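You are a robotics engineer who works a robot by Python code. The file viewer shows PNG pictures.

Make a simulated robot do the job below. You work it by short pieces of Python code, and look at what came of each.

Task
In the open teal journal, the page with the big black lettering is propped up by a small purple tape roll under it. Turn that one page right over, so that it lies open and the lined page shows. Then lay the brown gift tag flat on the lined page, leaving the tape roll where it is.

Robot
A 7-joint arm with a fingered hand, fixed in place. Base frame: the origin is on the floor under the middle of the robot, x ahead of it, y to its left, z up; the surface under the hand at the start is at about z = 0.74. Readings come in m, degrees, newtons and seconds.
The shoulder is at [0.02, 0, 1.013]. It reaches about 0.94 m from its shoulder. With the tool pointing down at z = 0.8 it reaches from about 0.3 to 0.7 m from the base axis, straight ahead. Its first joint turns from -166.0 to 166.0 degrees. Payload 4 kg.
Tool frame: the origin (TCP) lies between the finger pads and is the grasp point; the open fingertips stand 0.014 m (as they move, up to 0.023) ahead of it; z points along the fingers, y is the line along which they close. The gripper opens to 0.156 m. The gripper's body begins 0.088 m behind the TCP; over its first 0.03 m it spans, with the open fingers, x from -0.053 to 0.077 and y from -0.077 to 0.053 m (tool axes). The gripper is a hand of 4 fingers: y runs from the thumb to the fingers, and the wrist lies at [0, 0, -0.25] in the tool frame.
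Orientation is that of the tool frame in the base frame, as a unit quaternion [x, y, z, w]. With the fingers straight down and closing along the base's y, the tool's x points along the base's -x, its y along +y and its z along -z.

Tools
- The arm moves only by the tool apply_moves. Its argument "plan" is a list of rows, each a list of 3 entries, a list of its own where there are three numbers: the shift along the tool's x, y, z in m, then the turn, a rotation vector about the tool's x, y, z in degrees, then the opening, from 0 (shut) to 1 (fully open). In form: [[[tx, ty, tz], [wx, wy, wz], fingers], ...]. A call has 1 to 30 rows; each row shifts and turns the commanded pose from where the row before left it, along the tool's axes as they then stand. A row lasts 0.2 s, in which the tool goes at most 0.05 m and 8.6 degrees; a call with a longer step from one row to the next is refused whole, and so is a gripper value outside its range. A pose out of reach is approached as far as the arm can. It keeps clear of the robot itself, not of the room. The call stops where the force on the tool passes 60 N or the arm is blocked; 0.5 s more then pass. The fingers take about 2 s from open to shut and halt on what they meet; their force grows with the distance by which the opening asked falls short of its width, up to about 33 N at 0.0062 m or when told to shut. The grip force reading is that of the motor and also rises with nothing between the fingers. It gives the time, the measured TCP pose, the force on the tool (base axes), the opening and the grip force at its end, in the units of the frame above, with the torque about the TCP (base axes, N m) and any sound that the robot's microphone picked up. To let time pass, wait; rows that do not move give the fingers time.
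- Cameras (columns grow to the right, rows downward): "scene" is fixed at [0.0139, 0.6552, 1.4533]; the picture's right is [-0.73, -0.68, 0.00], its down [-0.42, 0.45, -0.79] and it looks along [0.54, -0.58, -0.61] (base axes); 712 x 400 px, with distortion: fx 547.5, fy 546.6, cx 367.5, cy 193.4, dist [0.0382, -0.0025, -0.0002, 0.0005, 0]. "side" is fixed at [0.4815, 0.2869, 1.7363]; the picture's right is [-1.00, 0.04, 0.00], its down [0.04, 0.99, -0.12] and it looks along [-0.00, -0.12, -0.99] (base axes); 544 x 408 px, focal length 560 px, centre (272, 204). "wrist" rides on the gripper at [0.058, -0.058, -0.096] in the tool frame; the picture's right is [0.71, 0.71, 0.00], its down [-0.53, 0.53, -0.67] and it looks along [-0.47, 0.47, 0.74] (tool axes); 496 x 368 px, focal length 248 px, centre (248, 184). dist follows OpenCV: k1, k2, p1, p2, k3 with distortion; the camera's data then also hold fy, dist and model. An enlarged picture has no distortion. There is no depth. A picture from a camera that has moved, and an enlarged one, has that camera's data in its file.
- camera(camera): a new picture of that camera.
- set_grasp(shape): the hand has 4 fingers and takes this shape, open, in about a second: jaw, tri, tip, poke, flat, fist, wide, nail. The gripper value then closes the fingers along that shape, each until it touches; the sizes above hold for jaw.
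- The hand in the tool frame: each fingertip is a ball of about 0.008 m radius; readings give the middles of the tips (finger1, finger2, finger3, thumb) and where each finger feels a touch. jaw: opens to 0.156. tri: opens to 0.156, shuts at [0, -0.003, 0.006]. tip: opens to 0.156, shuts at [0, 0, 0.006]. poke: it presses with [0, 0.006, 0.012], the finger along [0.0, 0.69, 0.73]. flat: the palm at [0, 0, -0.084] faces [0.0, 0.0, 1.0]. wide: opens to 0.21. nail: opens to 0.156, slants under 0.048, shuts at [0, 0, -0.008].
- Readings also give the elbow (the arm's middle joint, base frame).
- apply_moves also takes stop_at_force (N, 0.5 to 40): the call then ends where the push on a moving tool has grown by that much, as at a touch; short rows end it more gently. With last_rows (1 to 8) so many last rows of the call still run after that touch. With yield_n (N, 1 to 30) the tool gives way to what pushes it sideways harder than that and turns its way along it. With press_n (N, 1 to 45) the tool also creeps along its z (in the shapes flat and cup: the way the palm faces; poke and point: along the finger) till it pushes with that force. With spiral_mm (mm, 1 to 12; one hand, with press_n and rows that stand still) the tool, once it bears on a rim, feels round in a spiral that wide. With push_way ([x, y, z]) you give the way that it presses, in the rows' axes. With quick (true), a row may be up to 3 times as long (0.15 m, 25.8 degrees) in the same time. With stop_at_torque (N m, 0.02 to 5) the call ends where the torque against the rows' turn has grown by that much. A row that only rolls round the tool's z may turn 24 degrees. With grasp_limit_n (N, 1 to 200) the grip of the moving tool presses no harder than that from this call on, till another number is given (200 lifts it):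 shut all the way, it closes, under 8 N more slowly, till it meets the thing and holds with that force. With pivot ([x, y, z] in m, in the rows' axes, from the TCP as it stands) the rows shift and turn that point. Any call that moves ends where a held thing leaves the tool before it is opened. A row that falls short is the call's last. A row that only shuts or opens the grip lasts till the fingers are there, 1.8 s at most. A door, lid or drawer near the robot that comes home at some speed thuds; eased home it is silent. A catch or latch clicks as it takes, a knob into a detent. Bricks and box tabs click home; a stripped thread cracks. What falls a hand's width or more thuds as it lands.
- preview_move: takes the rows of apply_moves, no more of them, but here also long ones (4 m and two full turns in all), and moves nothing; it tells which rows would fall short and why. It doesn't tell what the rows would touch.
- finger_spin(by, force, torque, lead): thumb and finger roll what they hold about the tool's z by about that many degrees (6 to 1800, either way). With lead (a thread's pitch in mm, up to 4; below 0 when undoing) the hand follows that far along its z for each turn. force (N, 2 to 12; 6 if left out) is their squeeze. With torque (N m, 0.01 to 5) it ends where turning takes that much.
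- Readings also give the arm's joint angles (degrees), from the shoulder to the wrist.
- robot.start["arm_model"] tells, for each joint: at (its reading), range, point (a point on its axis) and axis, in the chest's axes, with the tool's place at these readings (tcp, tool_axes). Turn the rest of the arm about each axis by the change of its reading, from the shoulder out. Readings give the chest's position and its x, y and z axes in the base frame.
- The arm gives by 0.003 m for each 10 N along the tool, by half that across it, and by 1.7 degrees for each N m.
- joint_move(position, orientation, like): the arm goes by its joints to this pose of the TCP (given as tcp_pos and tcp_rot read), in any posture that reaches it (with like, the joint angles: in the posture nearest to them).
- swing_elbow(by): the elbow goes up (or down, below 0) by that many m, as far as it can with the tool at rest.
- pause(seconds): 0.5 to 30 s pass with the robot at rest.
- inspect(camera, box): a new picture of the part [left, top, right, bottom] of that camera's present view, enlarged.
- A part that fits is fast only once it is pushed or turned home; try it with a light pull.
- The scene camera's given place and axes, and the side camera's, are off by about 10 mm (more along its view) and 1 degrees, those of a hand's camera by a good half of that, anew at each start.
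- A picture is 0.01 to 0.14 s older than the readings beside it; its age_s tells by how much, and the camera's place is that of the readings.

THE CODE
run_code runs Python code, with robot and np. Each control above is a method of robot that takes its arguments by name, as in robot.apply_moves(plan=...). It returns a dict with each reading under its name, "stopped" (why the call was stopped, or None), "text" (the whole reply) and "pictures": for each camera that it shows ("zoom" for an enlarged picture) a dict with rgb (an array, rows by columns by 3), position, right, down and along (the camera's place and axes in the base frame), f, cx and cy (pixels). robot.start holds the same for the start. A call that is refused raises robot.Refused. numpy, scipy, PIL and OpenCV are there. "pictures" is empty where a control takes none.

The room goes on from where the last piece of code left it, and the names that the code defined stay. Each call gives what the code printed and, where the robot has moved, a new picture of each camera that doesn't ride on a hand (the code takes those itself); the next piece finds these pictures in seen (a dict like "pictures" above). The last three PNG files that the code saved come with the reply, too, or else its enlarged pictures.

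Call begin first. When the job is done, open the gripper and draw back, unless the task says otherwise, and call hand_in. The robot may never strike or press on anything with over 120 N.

Request:
begin()

```text
The code runs in /workdir/runs/start0.
clock: 0.0
tcp_pos: [0.4615, 0.1439, 1.0299]
tcp_rot: [-0.001, 1.0, 0.0, 0.001]
wrist_force: [0.4, -0.5, 0.5]
ft_torque: [-0.03, 0.0, -0.03]
width: 0.1557
grip_force: 0.0
shape: jaw
fingertips: [[0.0859, 0.0002, 0.006], [-0.0005, 0.0865, 0.0065], [-0.0856, 0.0005, 0.0065], [-0.0003, -0.0859, 0.0057]]
joint angles: [102.0, -45.3, 86.4, 91.5, -134.8, -91.5, 74.4]
elbow: [0.1027, 0.2197, 1.2427]
chest position: [-0.0006, 0.0, 1.0128]
chest axes: [[1.0, 0.0004, 0.0], [-0.0004, 1.0, 0.0], [0.0, 0.0, 1.0]]
at 0 s; pictures: scene, side
```

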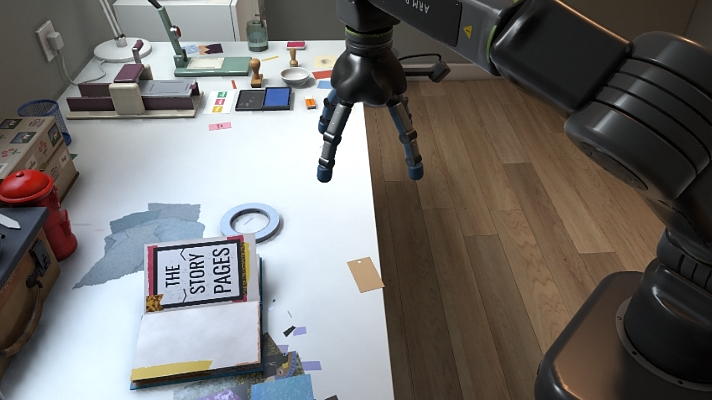

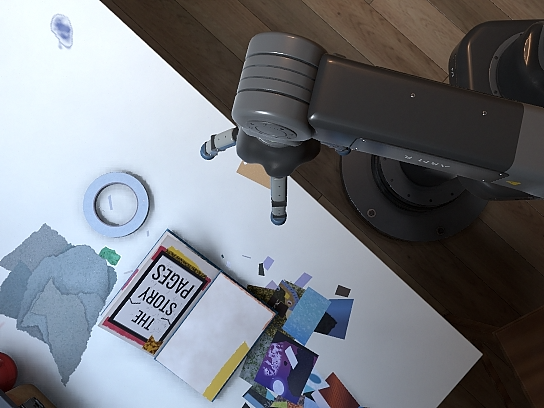

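```python
from PIL import Image
import json
print(robot.start.keys())
print(robot.start['arm_model'])
def save(p,name):
    Image.fromarray(np.asarray(p['rgb']).astype(np.uint8)).save(name)
a=robot.inspect(camera='scene',box=[110,200,310,400]); save(a['pictures']['zoom'],'a.png')
print({k:v for k,v in a['pictures']['zoom'].items() if k!='rgb'})
b=robot.inspect(camera='side',box=[90,215,290,408]); save(b['pictures']['zoom'],'b.png')
c=robot.camera(camera='wrist'); save(c['pictures']['wrist'],'c.png')
print({k:v for k,v in c['pictures']['wrist'].items() if k!='rgb'})
```

```text
dict_keys(['stopped', 'text', 'clock', 'tcp_pos', 'tcp_rot', 'wrist_force', 'ft_torque', 'width', 'grip_force', 'shape', 'fingertips', 'joint angles', 'elbow', 'chest position', 'chest axes', 'pictures', 'arm_model'])
{'at': [101.98, -45.26, 86.36, 91.45, -134.82, -91.5, 74.35], 'range': [[-164.0, 164.0], [-84.0, 118.0], [-147.0, 147.0], [2.0, 147.0], [-164.0, 164.0], [-115.0, 55.0], [-172.0, 172.0]], 'point': [[0.02, 0.0, -0.1647], [0.02, 0.0, 0.0], [0.0344, 0.0679, 0.0688], [0.1041, 0.2169, 0.2309], [0.2227, 0.2113, 0.2604], [0.4613, 0.1448, 0.2671], [0.4613, 0.1448, 0.1971]], 'axis': [[0.0, 0.0, -1.0], [0.9782, -0.2076, 0.0], [0.1474, 0.6948, 0.704], [0.2079, 0.6741, -0.7088], [0.9629, -0.2684, 0.0272], [-0.2685, -0.9633, -0.0004], [0.001, 0.0001, -1.0]], 'slides': [False, False, False, False, False, False, False], 'tcp': [0.4615, 0.1448, 0.0168], 'tool_axes': [[-1.0, -0.0013, -0.001], [-0.0013, 1.0, 0.0001], [0.001, 0.0001, -1.0]]}
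{'position': array([0.0139, 0.6552, 1.4533]), 'right': array([-0.7342, -0.6789,  0.    ]), 'down': array([-0.4159,  0.4498, -0.7904]), 'along': array([ 0.5366, -0.5803, -0.6126]), 'f': 1092.9, 'cx': 668.2, 'cy': -13.2, 'age_s': 0.073}
{'position': array([0.4032, 0.088 , 1.1251]), 'right': array([-7.089e-01,  7.053e-01, -4.000e-04]), 'down': array([0.524 , 0.5271, 0.669 ]), 'along': array([ 0.472 ,  0.4741, -0.7432]), 'f': 248.5, 'cx': 248.0, 'cy': 184.0, 'age_s': 0.021}
at 0 s; pictures: a.png, b.png, c.png
```

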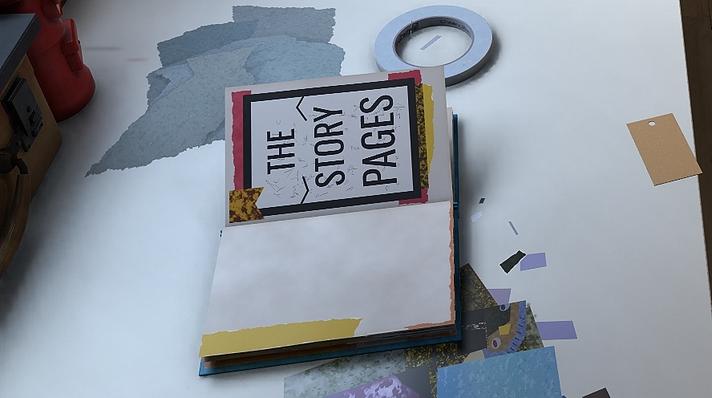

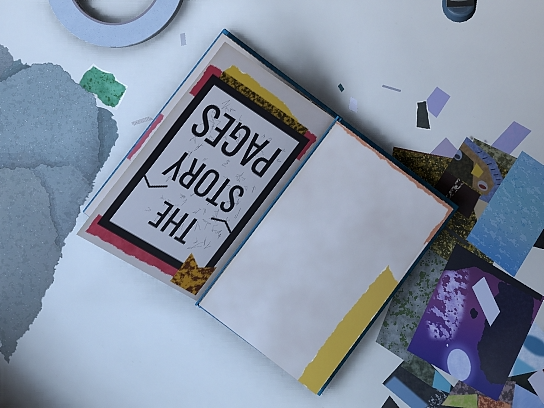

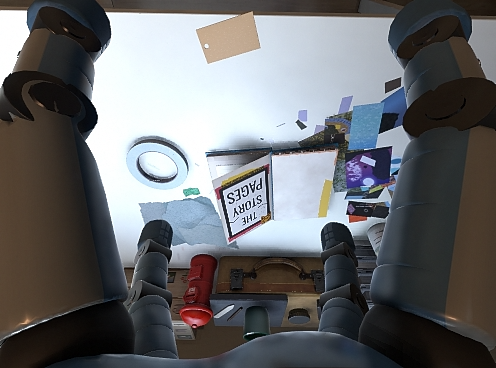

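```python
c=robot.inspect(camera='wrist',box=[190,130,350,255]); save(c['pictures']['zoom'],'c.png'); Zw0=c['pictures']['zoom']
c=robot.inspect(camera='wrist',box=[180,0,280,75]); save(c['pictures']['zoom'],'a.png'); Zw1=c['pictures']['zoom']
b=robot.inspect(camera='side',box=[90,215,230,365]); save(b['pictures']['zoom'],'b.png'); Zs0=b['pictures']['zoom']
for z in (Zw0,Zw1,Zs0): print({k:v for k,v in z.items() if k!='rgb'}, z['rgb'].shape)
```

```text
{'position': array([0.4032, 0.088 , 1.1251]), 'right': array([-7.089e-01,  7.053e-01, -4.000e-04]), 'down': array([0.524 , 0.5271, 0.669 ]), 'along': array([ 0.472 ,  0.4741, -0.7432]), 'f': 731.7, 'cx': 183.2, 'cy': 159.0, 'age_s': 0.021} (368, 496, 3)
{'position': array([0.4032, 0.088 , 1.1251]), 'right': array([-7.089e-01,  7.053e-01, -4.000e-04]), 'down': array([0.524 , 0.5271, 0.669 ]), 'along': array([ 0.472 ,  0.4741, -0.7432]), 'f': 1219.4, 'cx': 336.3, 'cy': 902.8, 'age_s': 0.021} (368, 496, 3)
{'position': array([0.4815, 0.2869, 1.7363]), 'right': array([-0.9992,  0.039 ,  0.    ]), 'down': array([ 0.0387,  0.9924, -0.1171]), 'along': array([-0.0046, -0.117 , -0.9931]), 'f': 1524.5, 'cx': 576.6, 'cy': -29.9, 'age_s': 0.102} (408, 544, 3)
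at 0 s; pictures: c.png, a.png, b.png
```

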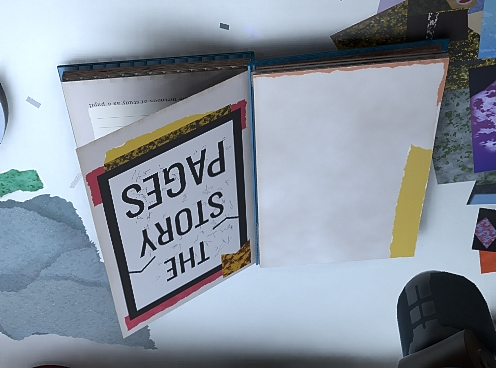

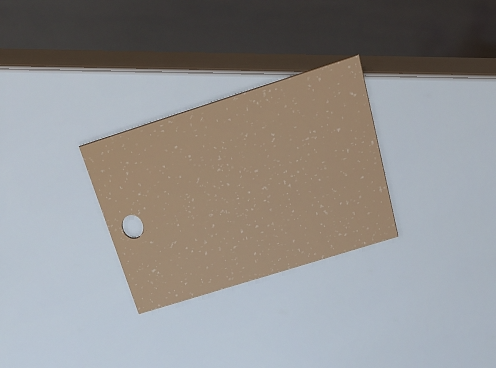

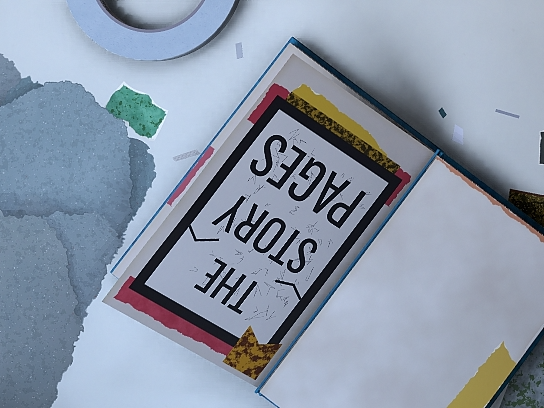

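```python
from scipy.spatial.transform import Rotation as Rot
import cv2
np.set_printoptions(precision=4,suppress=True)
def ray(p,uv):
    f=p['f']; fy=p.get('fy',f)
    x=(uv[0]-p['cx'])/f; y=(uv[1]-p['cy'])/fy
    if 'dist' in p and p['dist'] is not None:
        K=np.array([[f,0,p['cx']],[0,fy,p['cy']],[0,0,1]])
        x,y=cv2.undistortPoints(np.array([[uv]],float),K,np.array(p['dist'],float))[0,0]
    d=np.array(p['along'])+x*np.array(p['right'])+y*np.array(p['down'])
    return np.array(p['position'],float),d/np.linalg.norm(d)
def onz(p,uv,z):
    o,d=ray(p,uv); return o+d*(z-o[2])/d[2]
def tri(*obs):
    A=np.zeros((3,3));b=np.zeros(3);rs=[]
    for p,uv in obs:
        o,d=ray(p,uv);M=np.eye(3)-np.outer(d,d);A+=M;b+=M@o;rs.append((o,M))
    X=np.linalg.solve(A,b)
    return X,[round(float(np.linalg.norm(M@(X-o))),4) for o,M in rs]
def proj(p,X):
    v=np.array(X)-p['position']; z=v@p['along']
    return np.array([p['cx']+p['f']*(v@p['right'])/z,p['cy']+p.get('fy',p['f'])*(v@p['down'])/z])
Zc0=a['pictures']['zoom']
pts={'free_bot':[(Zw0,(76,149)),(Zs0,(293,54)),(Zc0,(444,65))],
'free_top':[(Zw0,(124,339)),(Zs0,(102,301)),(Zc0,(225,88))],
'sp_bot':[(Zw0,(250,71)),(Zs0,(434,154)),(Zc0,(451,201))],
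'sp_top':[(Zw0,(257,265)),(Zs0,(258,388)),(Zc0,(224,227))],
'cover_bot':[(Zw0,(57,66)),(Zs0,(292,37))],
}
for k,v in pts.items(): print(k,tri(*v), tri(*v[:2]))
tg=[((80,147),(627,124)),]
print('tag')
for w,s in [((80,147),(672,113)),((359,55),(702,173)),((398,236),(655,186)),((139,313),(627,124))]:
    print(tri((Zw1,w),(Zc0,s)), onz(Zw1,w,0.74))
print('edge',onz(Zw1,(0,69),.74),onz(Zw1,(495,77),.74))
print('left page', tri((Zw0,(449,59)),(Zc0,(455,323))), tri((Zw0,(415,257)),(Zc0,(200,357))))
```

```text
free_bot (array([0.6562, 0.2403, 0.795 ]), [0.008, 0.019, 0.0133]) (array([0.6429, 0.23  , 0.8186]), [0.0098, 0.0098])
free_top (array([0.774 , 0.3878, 0.797 ]), [0.0078, 0.0214, 0.0152]) (array([0.7575, 0.3706, 0.8209]), [0.0092, 0.0092])
sp_bot (array([0.5736, 0.3062, 0.7327]), [0.0102, 0.0203, 0.0142]) (array([0.5627, 0.291 , 0.7654]), [0.0102, 0.0102])
sp_top (array([0.6914, 0.4524, 0.7349]), [0.0088, 0.0219, 0.015]) (array([0.6774, 0.4309, 0.7643]), [0.0091, 0.0091])
cover_bot (array([0.6574, 0.214 , 0.7393]), [0.0106, 0.0106]) (array([0.6574, 0.214 , 0.7393]), [0.0106, 0.0106])
tag
(array([0.5176, 0.0922, 0.7106]), [0.0092, 0.0092]) [0.5017 0.0877 0.74  ]
(array([0.4427, 0.1337, 0.7164]), [0.0089, 0.0089]) [0.4333 0.1265 0.74  ]
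(array([0.4652, 0.174 , 0.7144]), [0.0075, 0.0075]) [0.4551 0.1649 0.74  ]
(array([0.5407, 0.1326, 0.7092]), [0.008, 0.008]) [0.5235 0.1259 0.74  ]
edge [0.5024 0.0621 0.74  ] [0.4112 0.1553 0.74  ]
left page (array([0.4723, 0.3957, 0.7374]), [0.003, 0.003]) (array([0.5916, 0.5437, 0.7373]), [0.0, 0.0])
at 0 s; pictures: none, as the robot has not moved
```

```python
S={'r':robot.start}
def upd(r):
    S['r']=r; return r
def pose():
    r=S['r']; return np.array(r['tcp_pos'],float),Rot.from_quat(r['tcp_rot'])
def rows_path(wps,g,step=0.04,astep=7.5,start=None):
    p,R=start if start is not None else pose()
    rows=[]
    for w in wps:
        P,Q=np.array(w[0],float),w[1]
        gg=w[2] if len(w)>2 else g
        rv=(R.inv()*Q).as_rotvec()
        n=int(max(1,np.ceil(np.linalg.norm(P-p)/step),np.ceil(np.degrees(np.linalg.norm(rv))/astep)))
        d=(P-p)/n
        for i in range(n):
            rows.append([R.inv().apply(d).tolist(),np.degrees(rv/n).tolist(),float(gg)])
            R=R*Rot.from_rotvec(rv/n)
        p=P
    return rows
def brief(r):
    print('t',r['clock'],'pos',r['tcp_pos'],'F',r['wrist_force'],'w',r['width'],'grip',r['grip_force'],'stop',r['stopped'],'q',r['joint angles'])
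def go(wps,g,step=0.04,astep=7.5,quiet=False,**kw):
    rows=rows_path(wps,g,step,astep)
    for i in range(0,len(rows),30):
        r=upd(robot.apply_moves(plan=rows[i:i+30],**kw))
        if r['stopped']: break
    if not quiet: brief(r)
    return r
def prev(wps,g=1):
    rows=rows_path(wps,g,1,90)
    print(robot.preview_move(plan=rows)['text'])
views=[]
def snap(name=None,box=None):
    r=robot.camera(camera='wrist') if box is None else robot.inspect(camera='wrist',box=box)
    p=dict(r['pictures']['wrist' if box is None else 'zoom'])
    p['tp'],p['tR']=pose()
    if name: save(p,name)
    views.append(p); return p
R0=Rot.from_quat([0,1,0,0])
def Rz(a): return Rot.from_euler('z',a,degrees=True)
v0=snap()
r=go([((0.52,0.22,0.95),R0)],1); print(r['text']); print(r['pictures'].keys())
v1=snap('a.png')
go([((0.62,0.14,0.95),Rz(45)*R0)],1); v2=snap('b.png')
go([((0.66,0.14,0.93),Rz(75)*R0)],1); v3=snap('c.png')
```

```text
t 1.4 pos [0.5198, 0.2214, 0.9494] F [0.1, -0.7, -0.1] w 0.1557 grip 0.1 stop None q [111.4, -56.3, 98.8, 79.8, -124.7, -88.5, 81.8]
clock: 1.4
tcp_pos: [0.5198, 0.2214, 0.9494]
tcp_rot: [-0.001, 1.0, -0.001, 0.0]
wrist_force: [0.1, -0.7, -0.1]
ft_torque: [0.02, -0.01, -0.03]
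width: 0.1557
grip_force: 0.1
shape: jaw
fingertips: [[0.0859, 0.0002, 0.006], [-0.0005, 0.0865, 0.0065], [-0.0856, 0.0005, 0.0065], [-0.0003, -0.0859, 0.0057]]
joint angles: [111.4, -56.3, 98.8, 79.8, -124.7, -88.5, 81.8]
elbow: [0.1552, 0.2442, 1.1894]
joints allow a turn about the tool's z of: [90.0, -270.0]
chest position: [-0.0006, 0.0, 1.0128]
chest axes: [[1.0, 0.0, 0.0], [0.0, 1.0, 0.0], [0.0, 0.0, 1.0]]
dict_keys([])
t 3.2 pos [0.6187, 0.139, 0.9508] F [0.1, 0.1, -0.1] w 0.1557 grip 0.0 stop None q [137.7, -59.4, 110.4, 56.6, -126.2, -91.9, 36.0]
t 4.7 pos [0.6604, 0.1417, 0.9295] F [-0.2, -0.1, 0.1] w 0.1557 grip 0.1 stop None q [148.9, -65.5, 116.8, 38.5, -125.4, -94.0, 12.3]
at 5 s; pictures: scene, side, a.png, b.png, c.png
```

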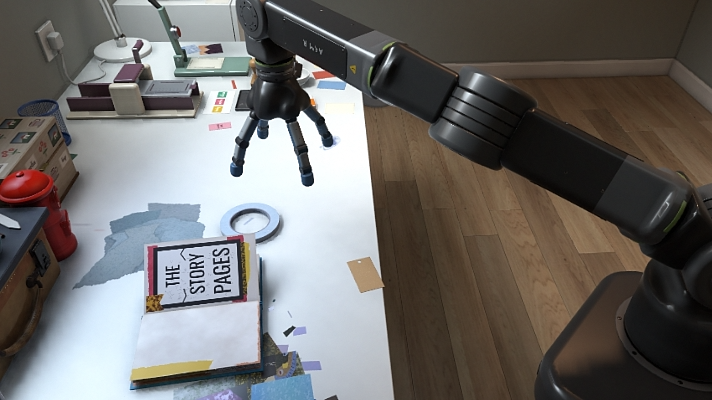

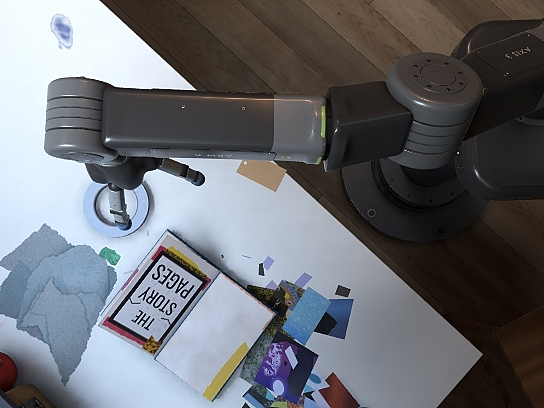

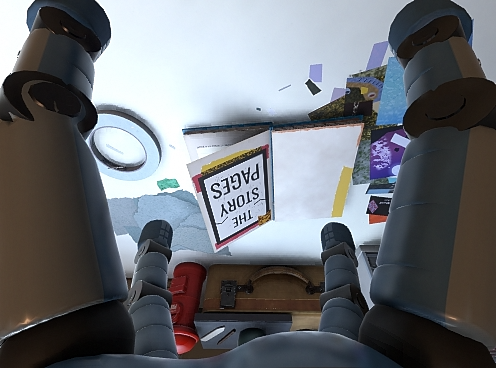

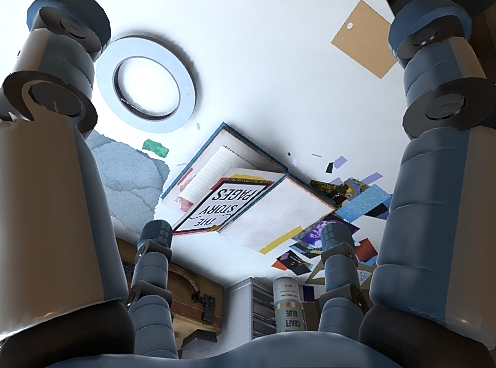

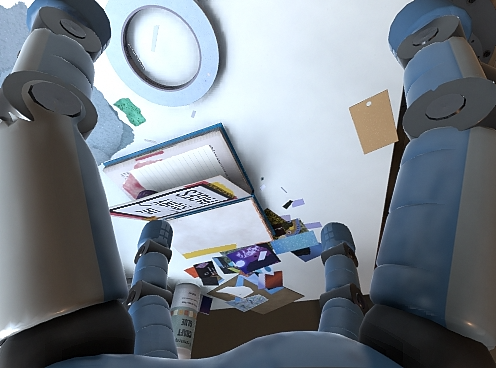

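```python
z3=snap('a.png',[95,110,275,250])
go([((0.66,0.14,0.86),Rz(75)*R0)],1); v4=snap(); z4=snap('b.png',[80,130,300,295])
go([((0.53,0.17,0.86),Rz(15)*R0)],1); v5=snap(); z5=snap('c.png',[140,130,360,295])
```

```text
t 5.7 pos [0.6587, 0.1392, 0.8618] F [0.1, 1.7, 0.0] w 0.1557 grip 0.0 stop None q [145.7, -68.1, 118.7, 47.6, -125.1, -85.6, 8.9]
t 7.9 pos [0.5339, 0.1698, 0.8585] F [0.1, -0.1, -0.8] w 0.1557 grip 0.0 stop None q [115.8, -59.6, 105.5, 88.8, -121.5, -76.7, 58.2]
at 8 s; pictures: scene, side, a.png, b.png, c.png
```

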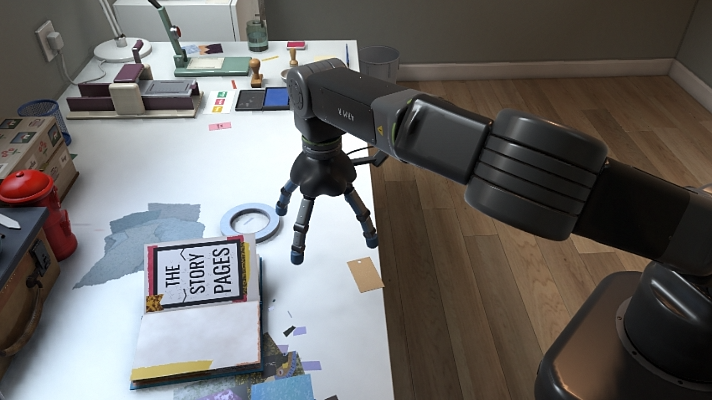

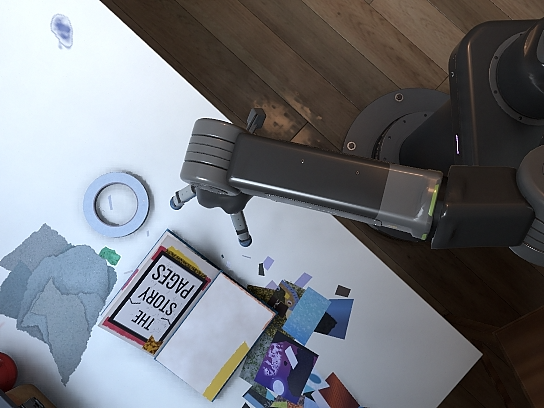

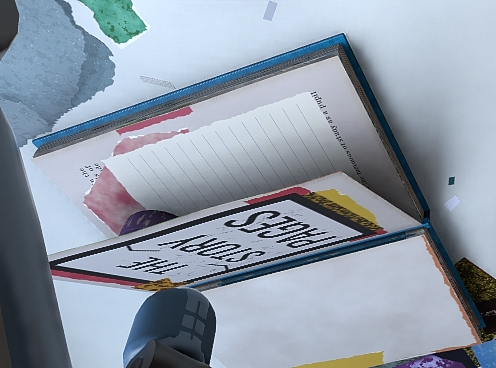

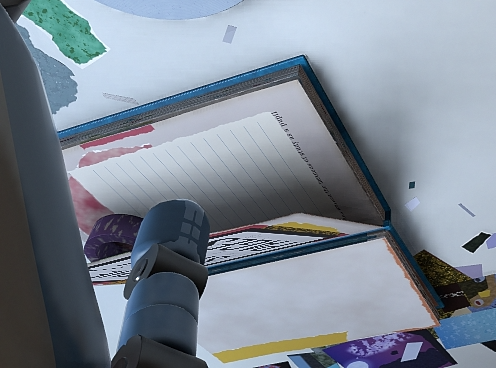

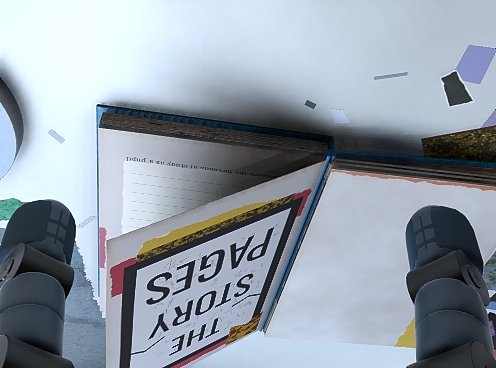

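```python
from scipy.optimize import least_squares
for z in (Zw0,Zw1): z['tp']=np.array(robot.start['tcp_pos']); z['tR']=Rot.from_quat(robot.start['tcp_rot'])
OBS={
'cover_bot':[(Zw0,(57,66)),(z3,(344,33)),(z4,(304,55)),(z5,(97,104))],
'lined_bot':[(Zw0,(62,81)),(z3,(338,56)),(z4,(299,79)),(z5,(99,127))],
'free_bot':[(Zw0,(76,149)),(z3,(341,171)),(z4,(299,213)),(z5,(106,240))],
'sp_bot':[(Zw0,(250,71)),(z3,(424,225)),(z4,(384,227)),(z5,(326,160))],
'green':[(Zw0,(224,26)),(z3,(451,181)),(z4,(412,185)),(z5,(310,104))],
'lav':[(Zw0,(33,102)),(z3,(270,11)),(z4,(230,34)),(z5,(56,136))],
'left_bot':[(Zw0,(449,59)),(z3,(481,344)),(z4,(440,323))],
'strip':[(z4,(466,210)),(z5,(391,76))],
'free_top':[(Zw0,(124,339)),(v1,(217,252)),(v3,(109,211))],
'sp_top':[(Zw0,(257,265)),(z5,(263,333)),(v1,(273,219))],
'tagA':[(Zw1,(80,147)),(v2,(361,0)),(v3,(387,90))],
'tagD':[(Zw1,(139,313)),(v2,(331,41)),(v3,(349,108))],
'tagC':[(Zw1,(398,236)),(v2,(381,79)),(v3,(364,154))],
'tagB':[(Zw1,(359,55)),(v3,(398,141))],
}
def corr(p,x):
    q=dict(p); R=p['tR']; dR=R*Rot.from_rotvec(x[3:6])*R.inv()
    q['position']=np.array(p['position'])+R.apply(x[:3])
    for k in ('right','down','along'): q[k]=dR.apply(np.array(p[k]))
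    return q
def fit(OBS):
    names=list(OBS)
    X0=np.concatenate([np.zeros(6)]+[tri(*OBS[n])[0] for n in names])
    def res(x):
        out=list(x[:3]/0.005)+list(x[3:6]/0.01)
        for i,n in enumerate(names):
            for p,uv in OBS[n]:
                sig=max(1.0,p['f']*0.002)
                out+=list((proj(corr(p,x),x[6+3*i:9+3*i])-uv)/sig)
        return np.array(out)
    s=least_squares(res,X0,loss='soft_l1')
    print('hand-eye',s.x[:3],np.degrees(s.x[3:6]),'rms',np.sqrt(np.mean(s.fun**2)))
    C=np.linalg.inv(s.jac.T@s.jac); print('sd',np.sqrt(np.diag(C))[:9])
    P={}
    for i,n in enumerate(names):
        P[n]=s.x[6+3*i:9+3*i]; print(n,P[n],tri(*[(corr(p,s.x),uv) for p,uv in OBS[n]])[1])
    return s.x[:6],P
HE,P=fit(OBS)
```

```text
hand-eye [-0.005   0.0052  0.0003] [ 1.3947 -0.3715 -1.7747] rms 1.5089122683138376
sd [0.0023 0.0017 0.005  0.0037 0.0036 0.0114 0.0009 0.0009 0.0053]
cover_bot [0.6508 0.224  0.7395] [0.0003, 0.0007, 0.0009, 0.0005]
lined_bot [0.6495 0.229  0.7524] [0.0003, 0.0005, 0.0006, 0.0001]
free_bot [0.635  0.2391 0.8184] [0.0008, 0.0011, 0.0005, 0.0002]
sp_bot [0.558  0.3001 0.7527] [0.0008, 0.0013, 0.0007, 0.0004]
green [0.555  0.2743 0.737 ] [0.0003, 0.0005, 0.0009, 0.0002]
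lav [0.6852 0.2324 0.7389] [0.0005, 0.0003, 0.0009, 0.0003]
left_bot [0.4642 0.3741 0.7523] [0.0005, 0.0009, 0.0007]
strip [0.5132 0.2772 0.7355] [0.0004, 0.0004]
free_top [0.7193 0.36   0.8374] [0.0059, 0.0043, 0.0093]
sp_top [0.6644 0.4376 0.7576] [0.0016, 0.0009, 0.0017]
tagA [0.5102 0.0869 0.7373] [0.0005, 0.0006, 0.0001]
tagD [0.5307 0.1252 0.7375] [0.0006, 0.0007, 0.0004]
tagC [0.4609 0.1627 0.7351] [0.0003, 0.0005, 0.0009]
tagB [0.4401 0.1235 0.7352] [0.0, 0.0]
at 8 s; pictures: none, as the robot has not moved
```

```python
OBS['free_top']=[(Zw0,(124,339)),(v1,(217,252))]
OBS.pop('sp_top',None)
HE,P=fit(OBS)
Image.fromarray(v1['rgb']).resize((1488,1104),Image.LANCZOS).save('a.png')
Image.fromarray(v5['rgb']).resize((1488,1104),Image.LANCZOS).save('b.png')
```

```text
hand-eye [-0.0045  0.006   0.0004] [ 1.2508 -0.3365 -1.3755] rms 0.7170376659096753
sd [0.0024 0.0018 0.005  0.0038 0.0037 0.0118 0.0009 0.001  0.0054]
cover_bot [0.6503 0.2238 0.74  ] [0.0005, 0.0007, 0.0008, 0.0006]
lined_bot [0.6491 0.2287 0.7529] [0.0001, 0.0005, 0.0005, 0.0002]
free_bot [0.6349 0.2389 0.8186] [0.0009, 0.001, 0.0004, 0.0004]
sp_bot [0.5584 0.3005 0.7534] [0.001, 0.0014, 0.0007, 0.0004]
green [0.5551 0.2747 0.7378] [0.0002, 0.0005, 0.0008, 0.0003]
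lav [0.6847 0.2319 0.7394] [0.0004, 0.0003, 0.0008, 0.0005]
left_bot [0.4653 0.3749 0.7533] [0.0007, 0.001, 0.0008]
strip [0.5134 0.2779 0.7362] [0.0004, 0.0004]
free_top [0.7934 0.4207 0.7757] [0.0002, 0.0002]
tagA [0.5091 0.088  0.7384] [0.0005, 0.0008, 0.0003]
tagD [0.5298 0.1261 0.7386] [0.0006, 0.0006, 0.0003]
tagC [0.4604 0.164  0.7364] [0.0003, 0.0007, 0.001]
tagB [0.4395 0.1249 0.7365] [0.0001, 0.0001]
at 8 s; pictures: a.png, b.png
```

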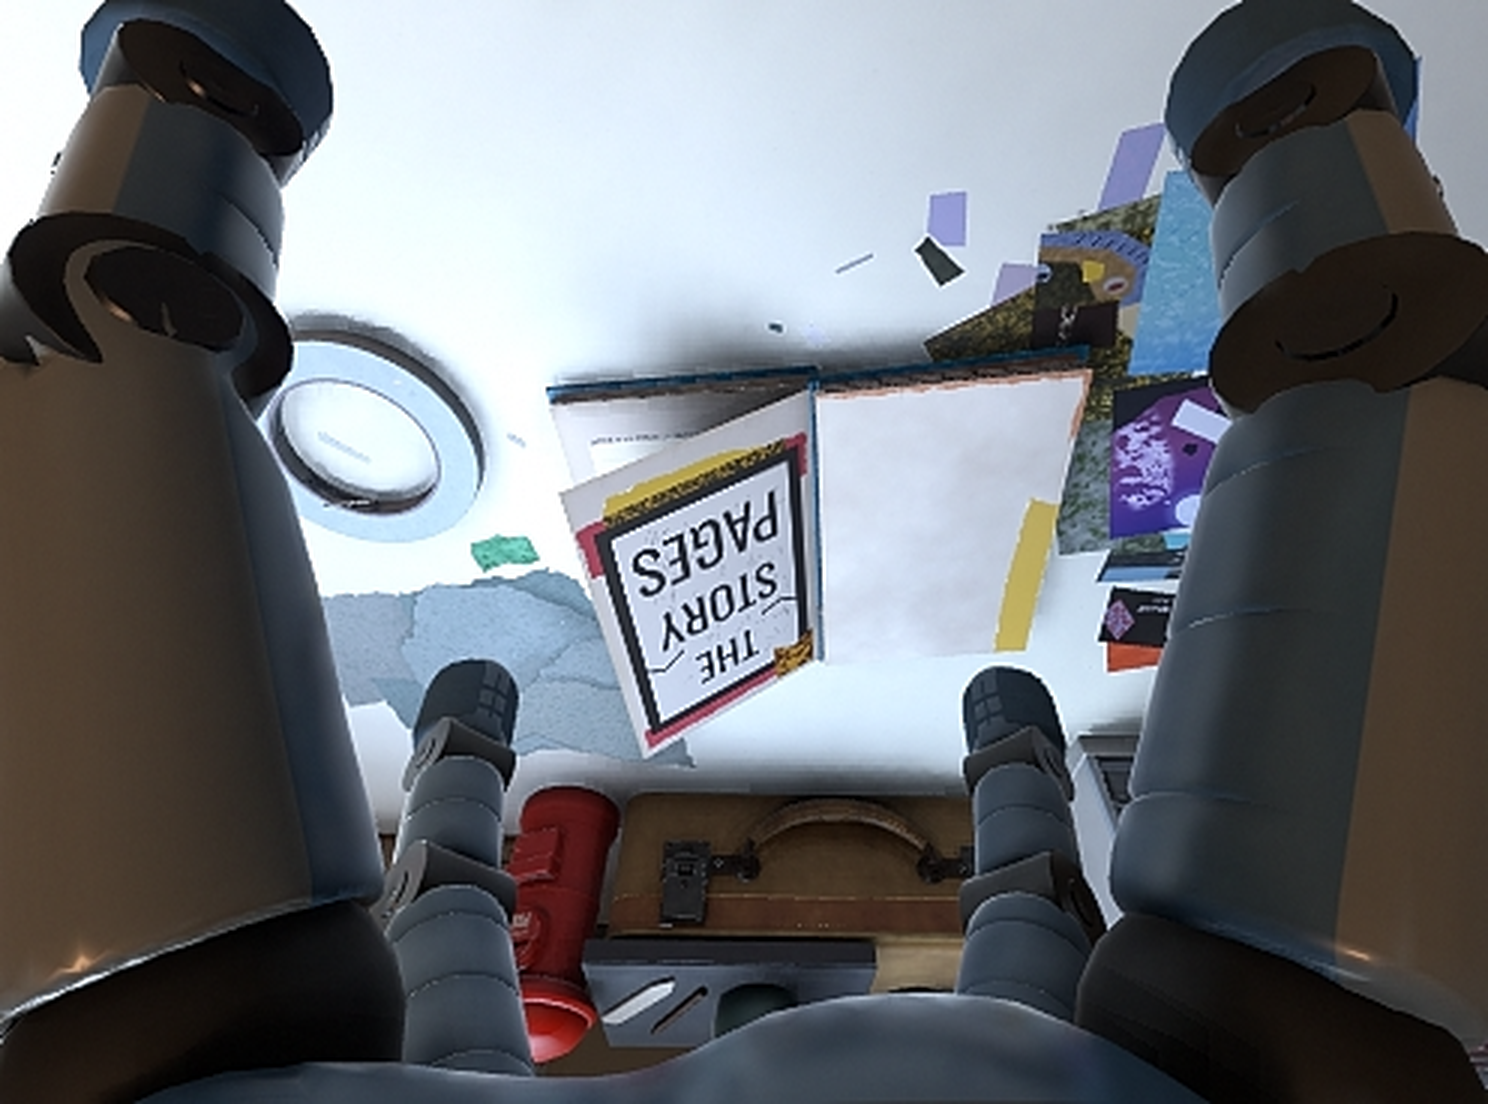

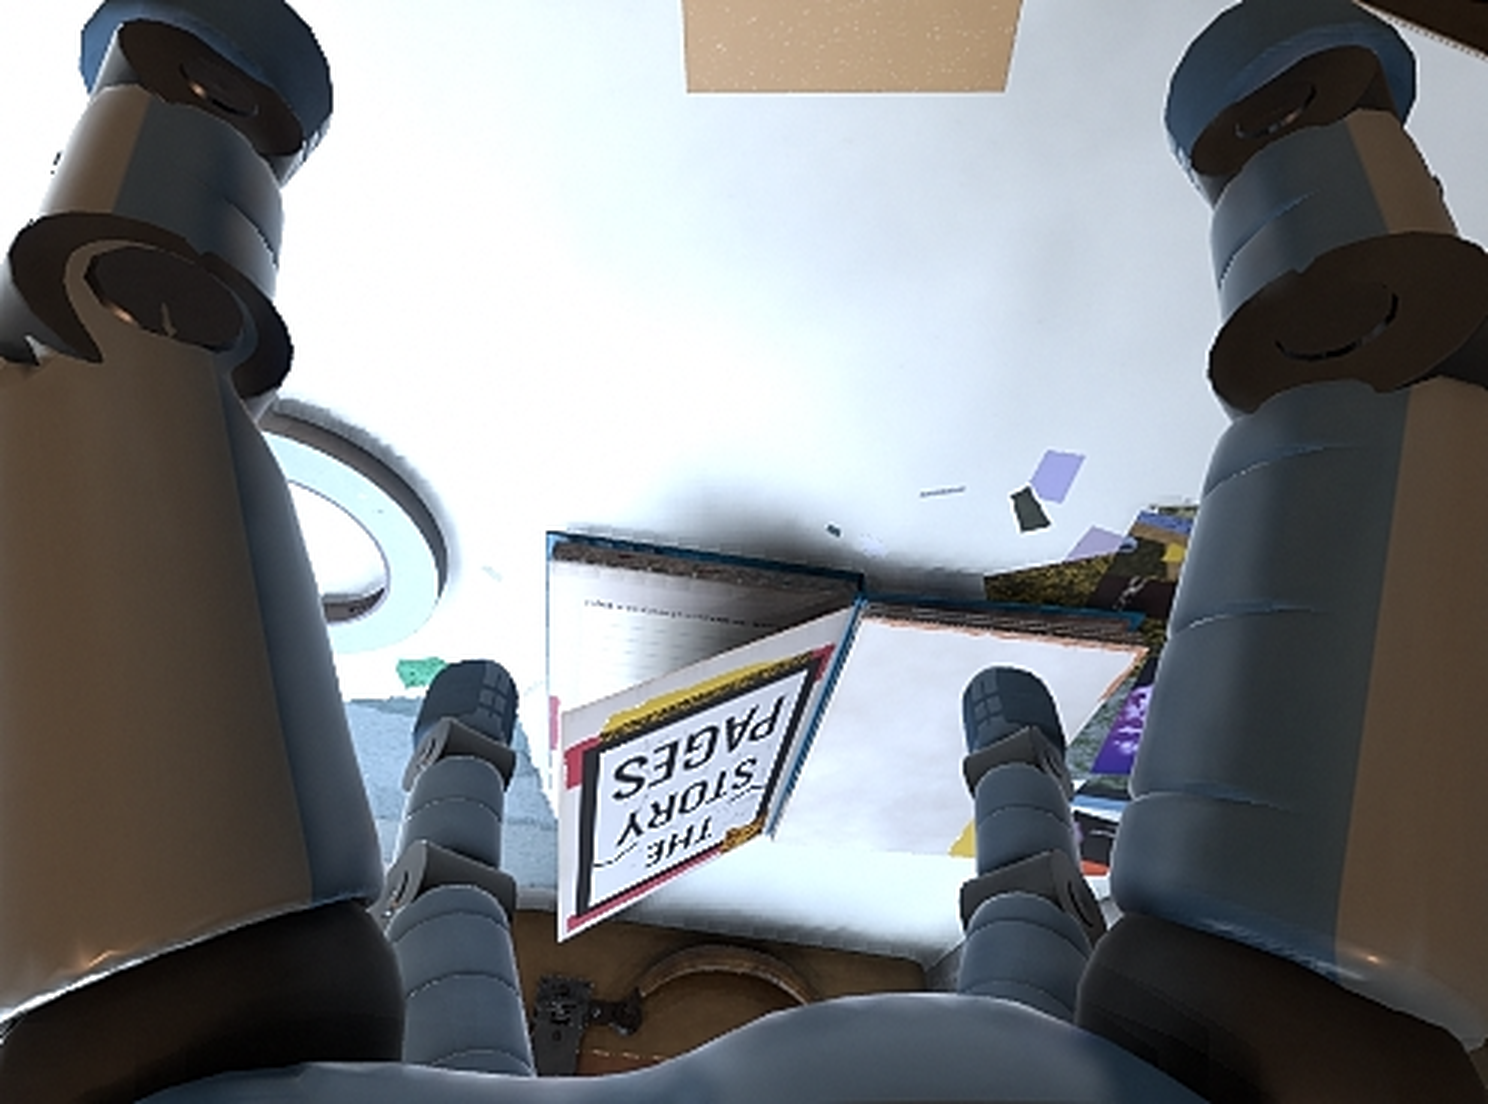

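```python
go([((0.53,0.12,0.93),Rz(0)*R0)],1)
def grip(g,n=1,**kw):
    r=upd(robot.apply_moves(plan=[[[0,0,0],[0,0,0],g]]*n,**kw)); return r
ims=[]
for sh,gs in (('poke',[1]),('nail',[0.3,0.0]),('tip',[1,0.3,0.1])):
    r=upd(robot.set_grasp(shape=sh))
    for g in gs:
        if g<1: r=grip(g)
        print(sh,g,r['width'],r['fingertips'])
        z=robot.inspect(camera='scene',box=[260,60,460,260])['pictures']['zoom']['rgb']
        ims.append(z[:,156:556])
Image.fromarray(np.vstack([np.hstack(ims[:3]),np.hstack(ims[3:])])).save('a.png')
snap('b.png');
```

```text
t 9.0 pos [0.5292, 0.1176, 0.9282] F [0.0, 0.6, 0.1] w 0.1557 grip 0.0 stop None q [117.9, -55.4, 98.6, 87.5, -125.5, -84.6, 68.9]
poke 1 0.0 [[0.0216, 0.0003, -0.0295], [0.0003, 0.0205, -0.0297], [-0.0207, 0.0005, -0.0271], [-0.0001, 0.0016, 0.006]]
nail 0.3 0.0474 [[0.1151, 0.0004, -0.0104], [-0.0002, 0.0303, -0.0084], [-0.1146, 0.0, -0.0104], [0.0003, -0.0323, -0.0067]]
nail 0.0 0.0 [[0.108, 0.0003, -0.0057], [-0.0001, 0.0042, -0.0099], [-0.1092, -0.0006, -0.0055], [-0.0005, -0.0049, -0.009]]
tip 1 0.1496 [[0.1083, 0.0001, -0.0057], [-0.0003, 0.0804, 0.0082], [-0.1128, -0.0001, -0.0104], [0.0001, -0.0793, 0.0077]]
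tip 0.3 0.0463 [[0.1103, -0.0003, -0.0064], [0.0008, 0.031, 0.0061], [-0.115, -0.0004, -0.0111], [-0.0004, -0.0314, 0.0059]]
tip 0.1 0.0159 [[0.1138, -0.0002, -0.0104], [0.0002, 0.0149, 0.006], [-0.1142, 0.0002, -0.0107], [-0.0002, -0.0159, 0.0072]]
at 22 s; pictures: scene, side, a.png, b.png
```

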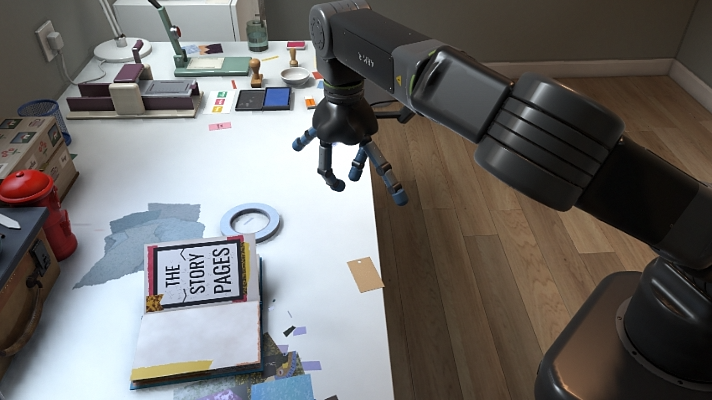

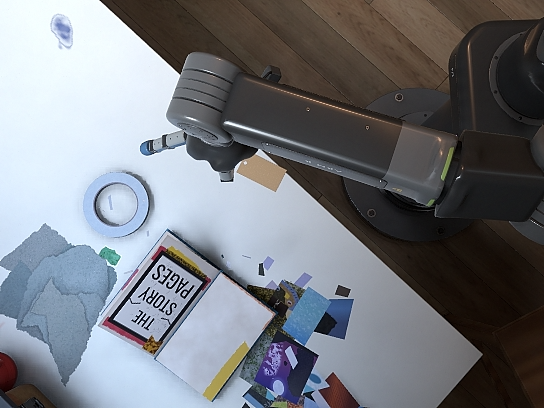

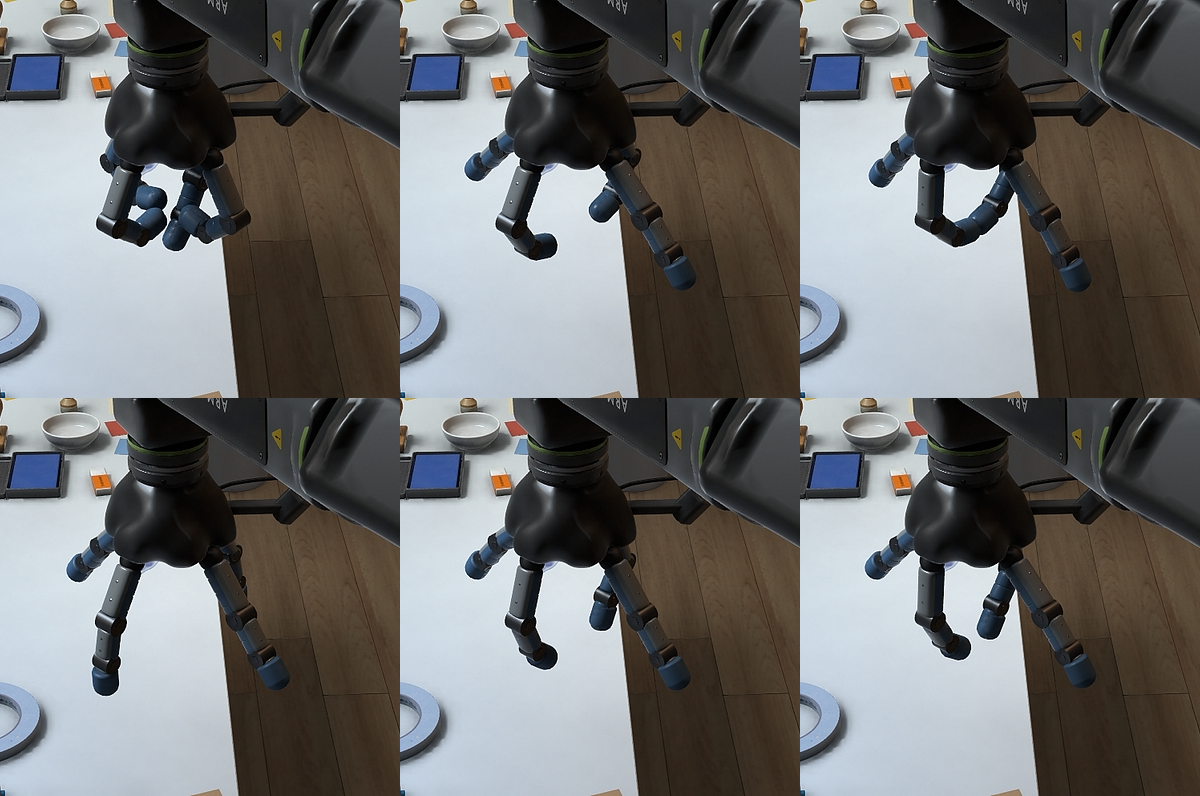

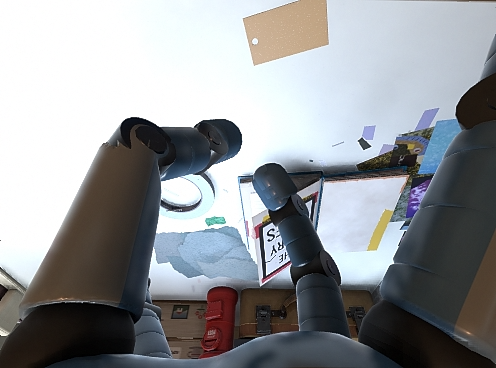

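```python
O=np.array([0.5584,0.3005,0.7532]); V=P['lined_bot']-P['left_bot']; V[2]=0; V/=np.linalg.norm(V); Z=np.array([0,0,1.]); U=np.cross(Z,V)
def B(v,u,h): return O+v*V+u*U+h*Z
def toB(X): d=np.array(X)-O; return np.array([d@V,d@U,d@Z])
print(U,V,{k:toB(x) for k,x in P.items()})
def corrw(p,x):
    q=dict(p); dR=Rot.from_rotvec(x[3:6]); q['position']=np.array(p['position'])+x[:3]
    for k in ('right','down','along'): q[k]=dR.apply(np.array(p[k]))
    return q
def fitcam(obs):
    def res(x):
        out=list(x[:3]/0.01)+list(x[3:]/0.017)
        for p,uv,X in obs: out+=list((proj(corrw(p,x),X)-uv)/1.5)
        return np.array(out)
    s=least_squares(res,np.zeros(6),loss='soft_l1'); print(s.x[:3],np.degrees(s.x[3:]),s.fun[6:].round(1)); return s.x
CS=fitcam([(Zc0,uv,P[k]) for k,uv in dict(free_bot=(444,65),sp_bot=(451,201),left_bot=(455,323),tagA=(672,113),tagB=(702,173),tagC=(655,186),tagD=(627,124),green=(482,201),strip=(514,228)).items()])
CD=fitcam([(Zs0,uv,P[k]) for k,uv in dict(free_bot=(293,54),sp_bot=(434,154),cover_bot=(292,37),green=(442,112),lav=(239,50),strip=(507,113)).items()])
for k,a_,b_ in (('free_top',(225,88),(102,301)),('sp_top',(224,227),(258,388))):
    X,e=tri((corrw(Zc0,CS),a_),(corrw(Zs0,CD),b_)); print(k,toB(X),e)
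def cageR(phi,alpha=38,k=0):
    a=np.radians(alpha); zt=np.cos(a)*U-np.sin(a)*Z; up=np.sin(a)*U+np.cos(a)*Z
    f=np.radians(phi+90*k); c=np.cos(f)*V+np.sin(f)*up
    e=np.cross(zt,c)  # (x+y)/sqrt2
    x=(c+e)/np.sqrt(2); y=(e-c)/np.sqrt(2)
    return Rot.from_matrix(np.column_stack([x,y,zt]))
def arc(th,r,u): t=np.radians(th); return B(r*np.cos(t),u,r*np.sin(t))
upd(robot.set_grasp(shape='jaw')); r=grip(0.27); print(r['width'],r['fingertips'])
for k in (0,1,-1):
    print('k',k,np.degrees((pose()[1].inv()*cageR(42,k=k)).as_rotvec()))
    prev([(B(0.07,-0.08,0.15),cageR(42,k=k)),(arc(34,0.09,0.02),cageR(42,k=k)),(arc(90,0.085,0.02),cageR(90,k=k)),(arc(150,0.09,0.02),cageR(138,k=k))],0.27)
```

```text
[ 0.6224  0.7827 -0.    ] [ 0.7827 -0.6224  0.    ] {'cover_bot': array([ 0.1197, -0.0028, -0.0132]), 'lined_bot': array([ 0.1156,  0.0003, -0.0003]), 'free_bot': array([ 0.0982, -0.0006,  0.0654]), 'sp_bot': array([-0.    , -0.    ,  0.0002]), 'green': array([ 0.0135, -0.0223, -0.0154]), 'lav': array([ 0.1416,  0.0249, -0.0138]), 'left_bot': array([-0.1192,  0.0003,  0.0001]), 'strip': array([-0.0211, -0.0457, -0.017 ]), 'free_top': array([0.1091, 0.2404, 0.0225]), 'tagA': array([ 0.0937, -0.197 , -0.0148]), 'tagD': array([ 0.0862, -0.1543, -0.0146]), 'tagC': array([ 0.0083, -0.1678, -0.0168]), 'tagB': array([ 0.0162, -0.2114, -0.0167])}
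[ 0.0042 -0.0142 -0.018 ] [-1.0752 -0.3741 -0.503 ] [ 1.1 -0.1  2.1  0.8 -0.2  0.  -0.5 -0.2  0.1  0.2 -0.7 -0.1 -0.3 -0.6
  0.5 -0.8 -0.9  0.8]
[-0.0086  0.0008 -0.0126] [0.8199 0.2312 0.4954] [ 0.7 -0.2  0.7 -1.  -0.1 -0.1 -0.4 -0.3 -0.2  0.7 -0.4  1.1]
free_top [0.0998 0.1818 0.0623] [0.0007, 0.0007]
sp_top [-0.0002  0.1812  0.0022] [0.0003, 0.0003]
0.0418 [[0.0284, 0.0004, 0.0061], [-0.0001, 0.0281, 0.0056], [-0.0276, 0.0004, 0.0054], [0.001, -0.0284, 0.0057]]
k 0 [  20.6748  -63.397  -126.186 ]
would fall short: row 5 (row 5: joint 2, 7 at its end (1 is at the shoulder); short by 0.022 m and 12.0 degrees; another posture of the arm reaches the last pose)
fingertips at the last pose, as now bent (base frame): [[0.523, 0.385, 0.819], [0.536, 0.354, 0.798], [0.504, 0.356, 0.774], [0.491, 0.388, 0.795]]
k 1 [-58.1182  29.5335 120.5098]
every row is in reach
fingertips at the last pose, as now bent (base frame): [[0.491, 0.388, 0.795], [0.523, 0.385, 0.818], [0.536, 0.354, 0.798], [0.504, 0.356, 0.773]]
k -1 [-24.4838 -48.181  -44.7278]
every row is in reach
fingertips at the last pose, as now bent (base frame): [[0.536, 0.354, 0.797], [0.504, 0.357, 0.774], [0.491, 0.388, 0.795], [0.524, 0.386, 0.819]]
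at 26 s; pictures: scene, side
```

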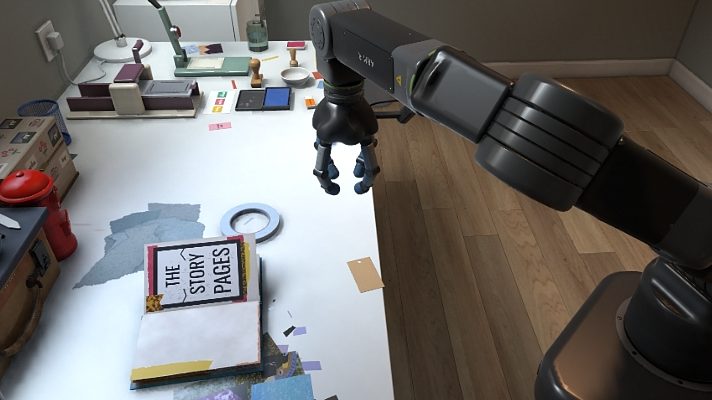

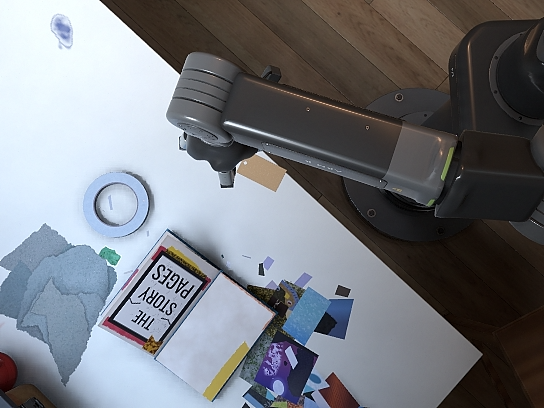

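```python
G=0.27
def phi_of(th,alpha=38): t=np.radians(th); return np.degrees(np.arctan2(np.sin(t),np.cos(t)*np.cos(np.radians(alpha))))
def cage(th): return cageR(phi_of(th),k=-1)
go([(B(0.07,-0.08,0.15),cage(34))],G)
go([(arc(34,0.09,-0.05),cage(34))],G,step=0.02)
go([(arc(34,0.09,-0.05),cage(34))],G,step=0.02)
def tips():
    p,R=pose(); return np.array([p+R.apply(t) for t in S['r']['fingertips']])
print([toB(t) for t in tips()], S['r']['elbow'])
def look(sb=[110,170,370,400],db=[90,130,330,408]):
    a=robot.inspect(camera='scene',box=sb)['pictures']['zoom']; save(a,'a.png')
    b=robot.inspect(camera='side',box=db)['pictures']['zoom']; save(b,'b.png')
    w=snap(); Image.fromarray(w['rgb']).resize((992,736),Image.LANCZOS).save('c.png')
    return corrw(a,CS),corrw(b,CD),corr(w,HE)
L=look()
```

```text
t 28.1 pos [0.5616, 0.1962, 0.9035] F [-0.5, 0.5, -0.1] w 0.0425 grip 0.0 stop None q [122.2, -36.7, 118.5, 117.5, -74.2, -59.9, -23.0]
t 29.9 pos [0.5882, 0.2147, 0.804] F [-0.8, 0.2, -0.6] w 0.0425 grip 0.0 stop None q [128.1, -54.1, 126.9, 111.3, -58.2, -63.6, -29.7]
t 30.6 pos [0.5866, 0.2148, 0.8037] F [-0.3, 0.5, 0.1] w 0.0425 grip 0.0 stop None q [128.4, -54.1, 127.0, 111.3, -58.6, -64.4, -29.7]
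[array([ 0.0732, -0.0623,  0.0237]), array([ 0.0472, -0.0438,  0.0489]), array([ 0.0774, -0.0269,  0.0695]), array([ 0.1036, -0.0468,  0.0444])] [0.2158, 0.1969, 1.1854]
at 31 s; pictures: scene, side, a.png, b.png, c.png
```

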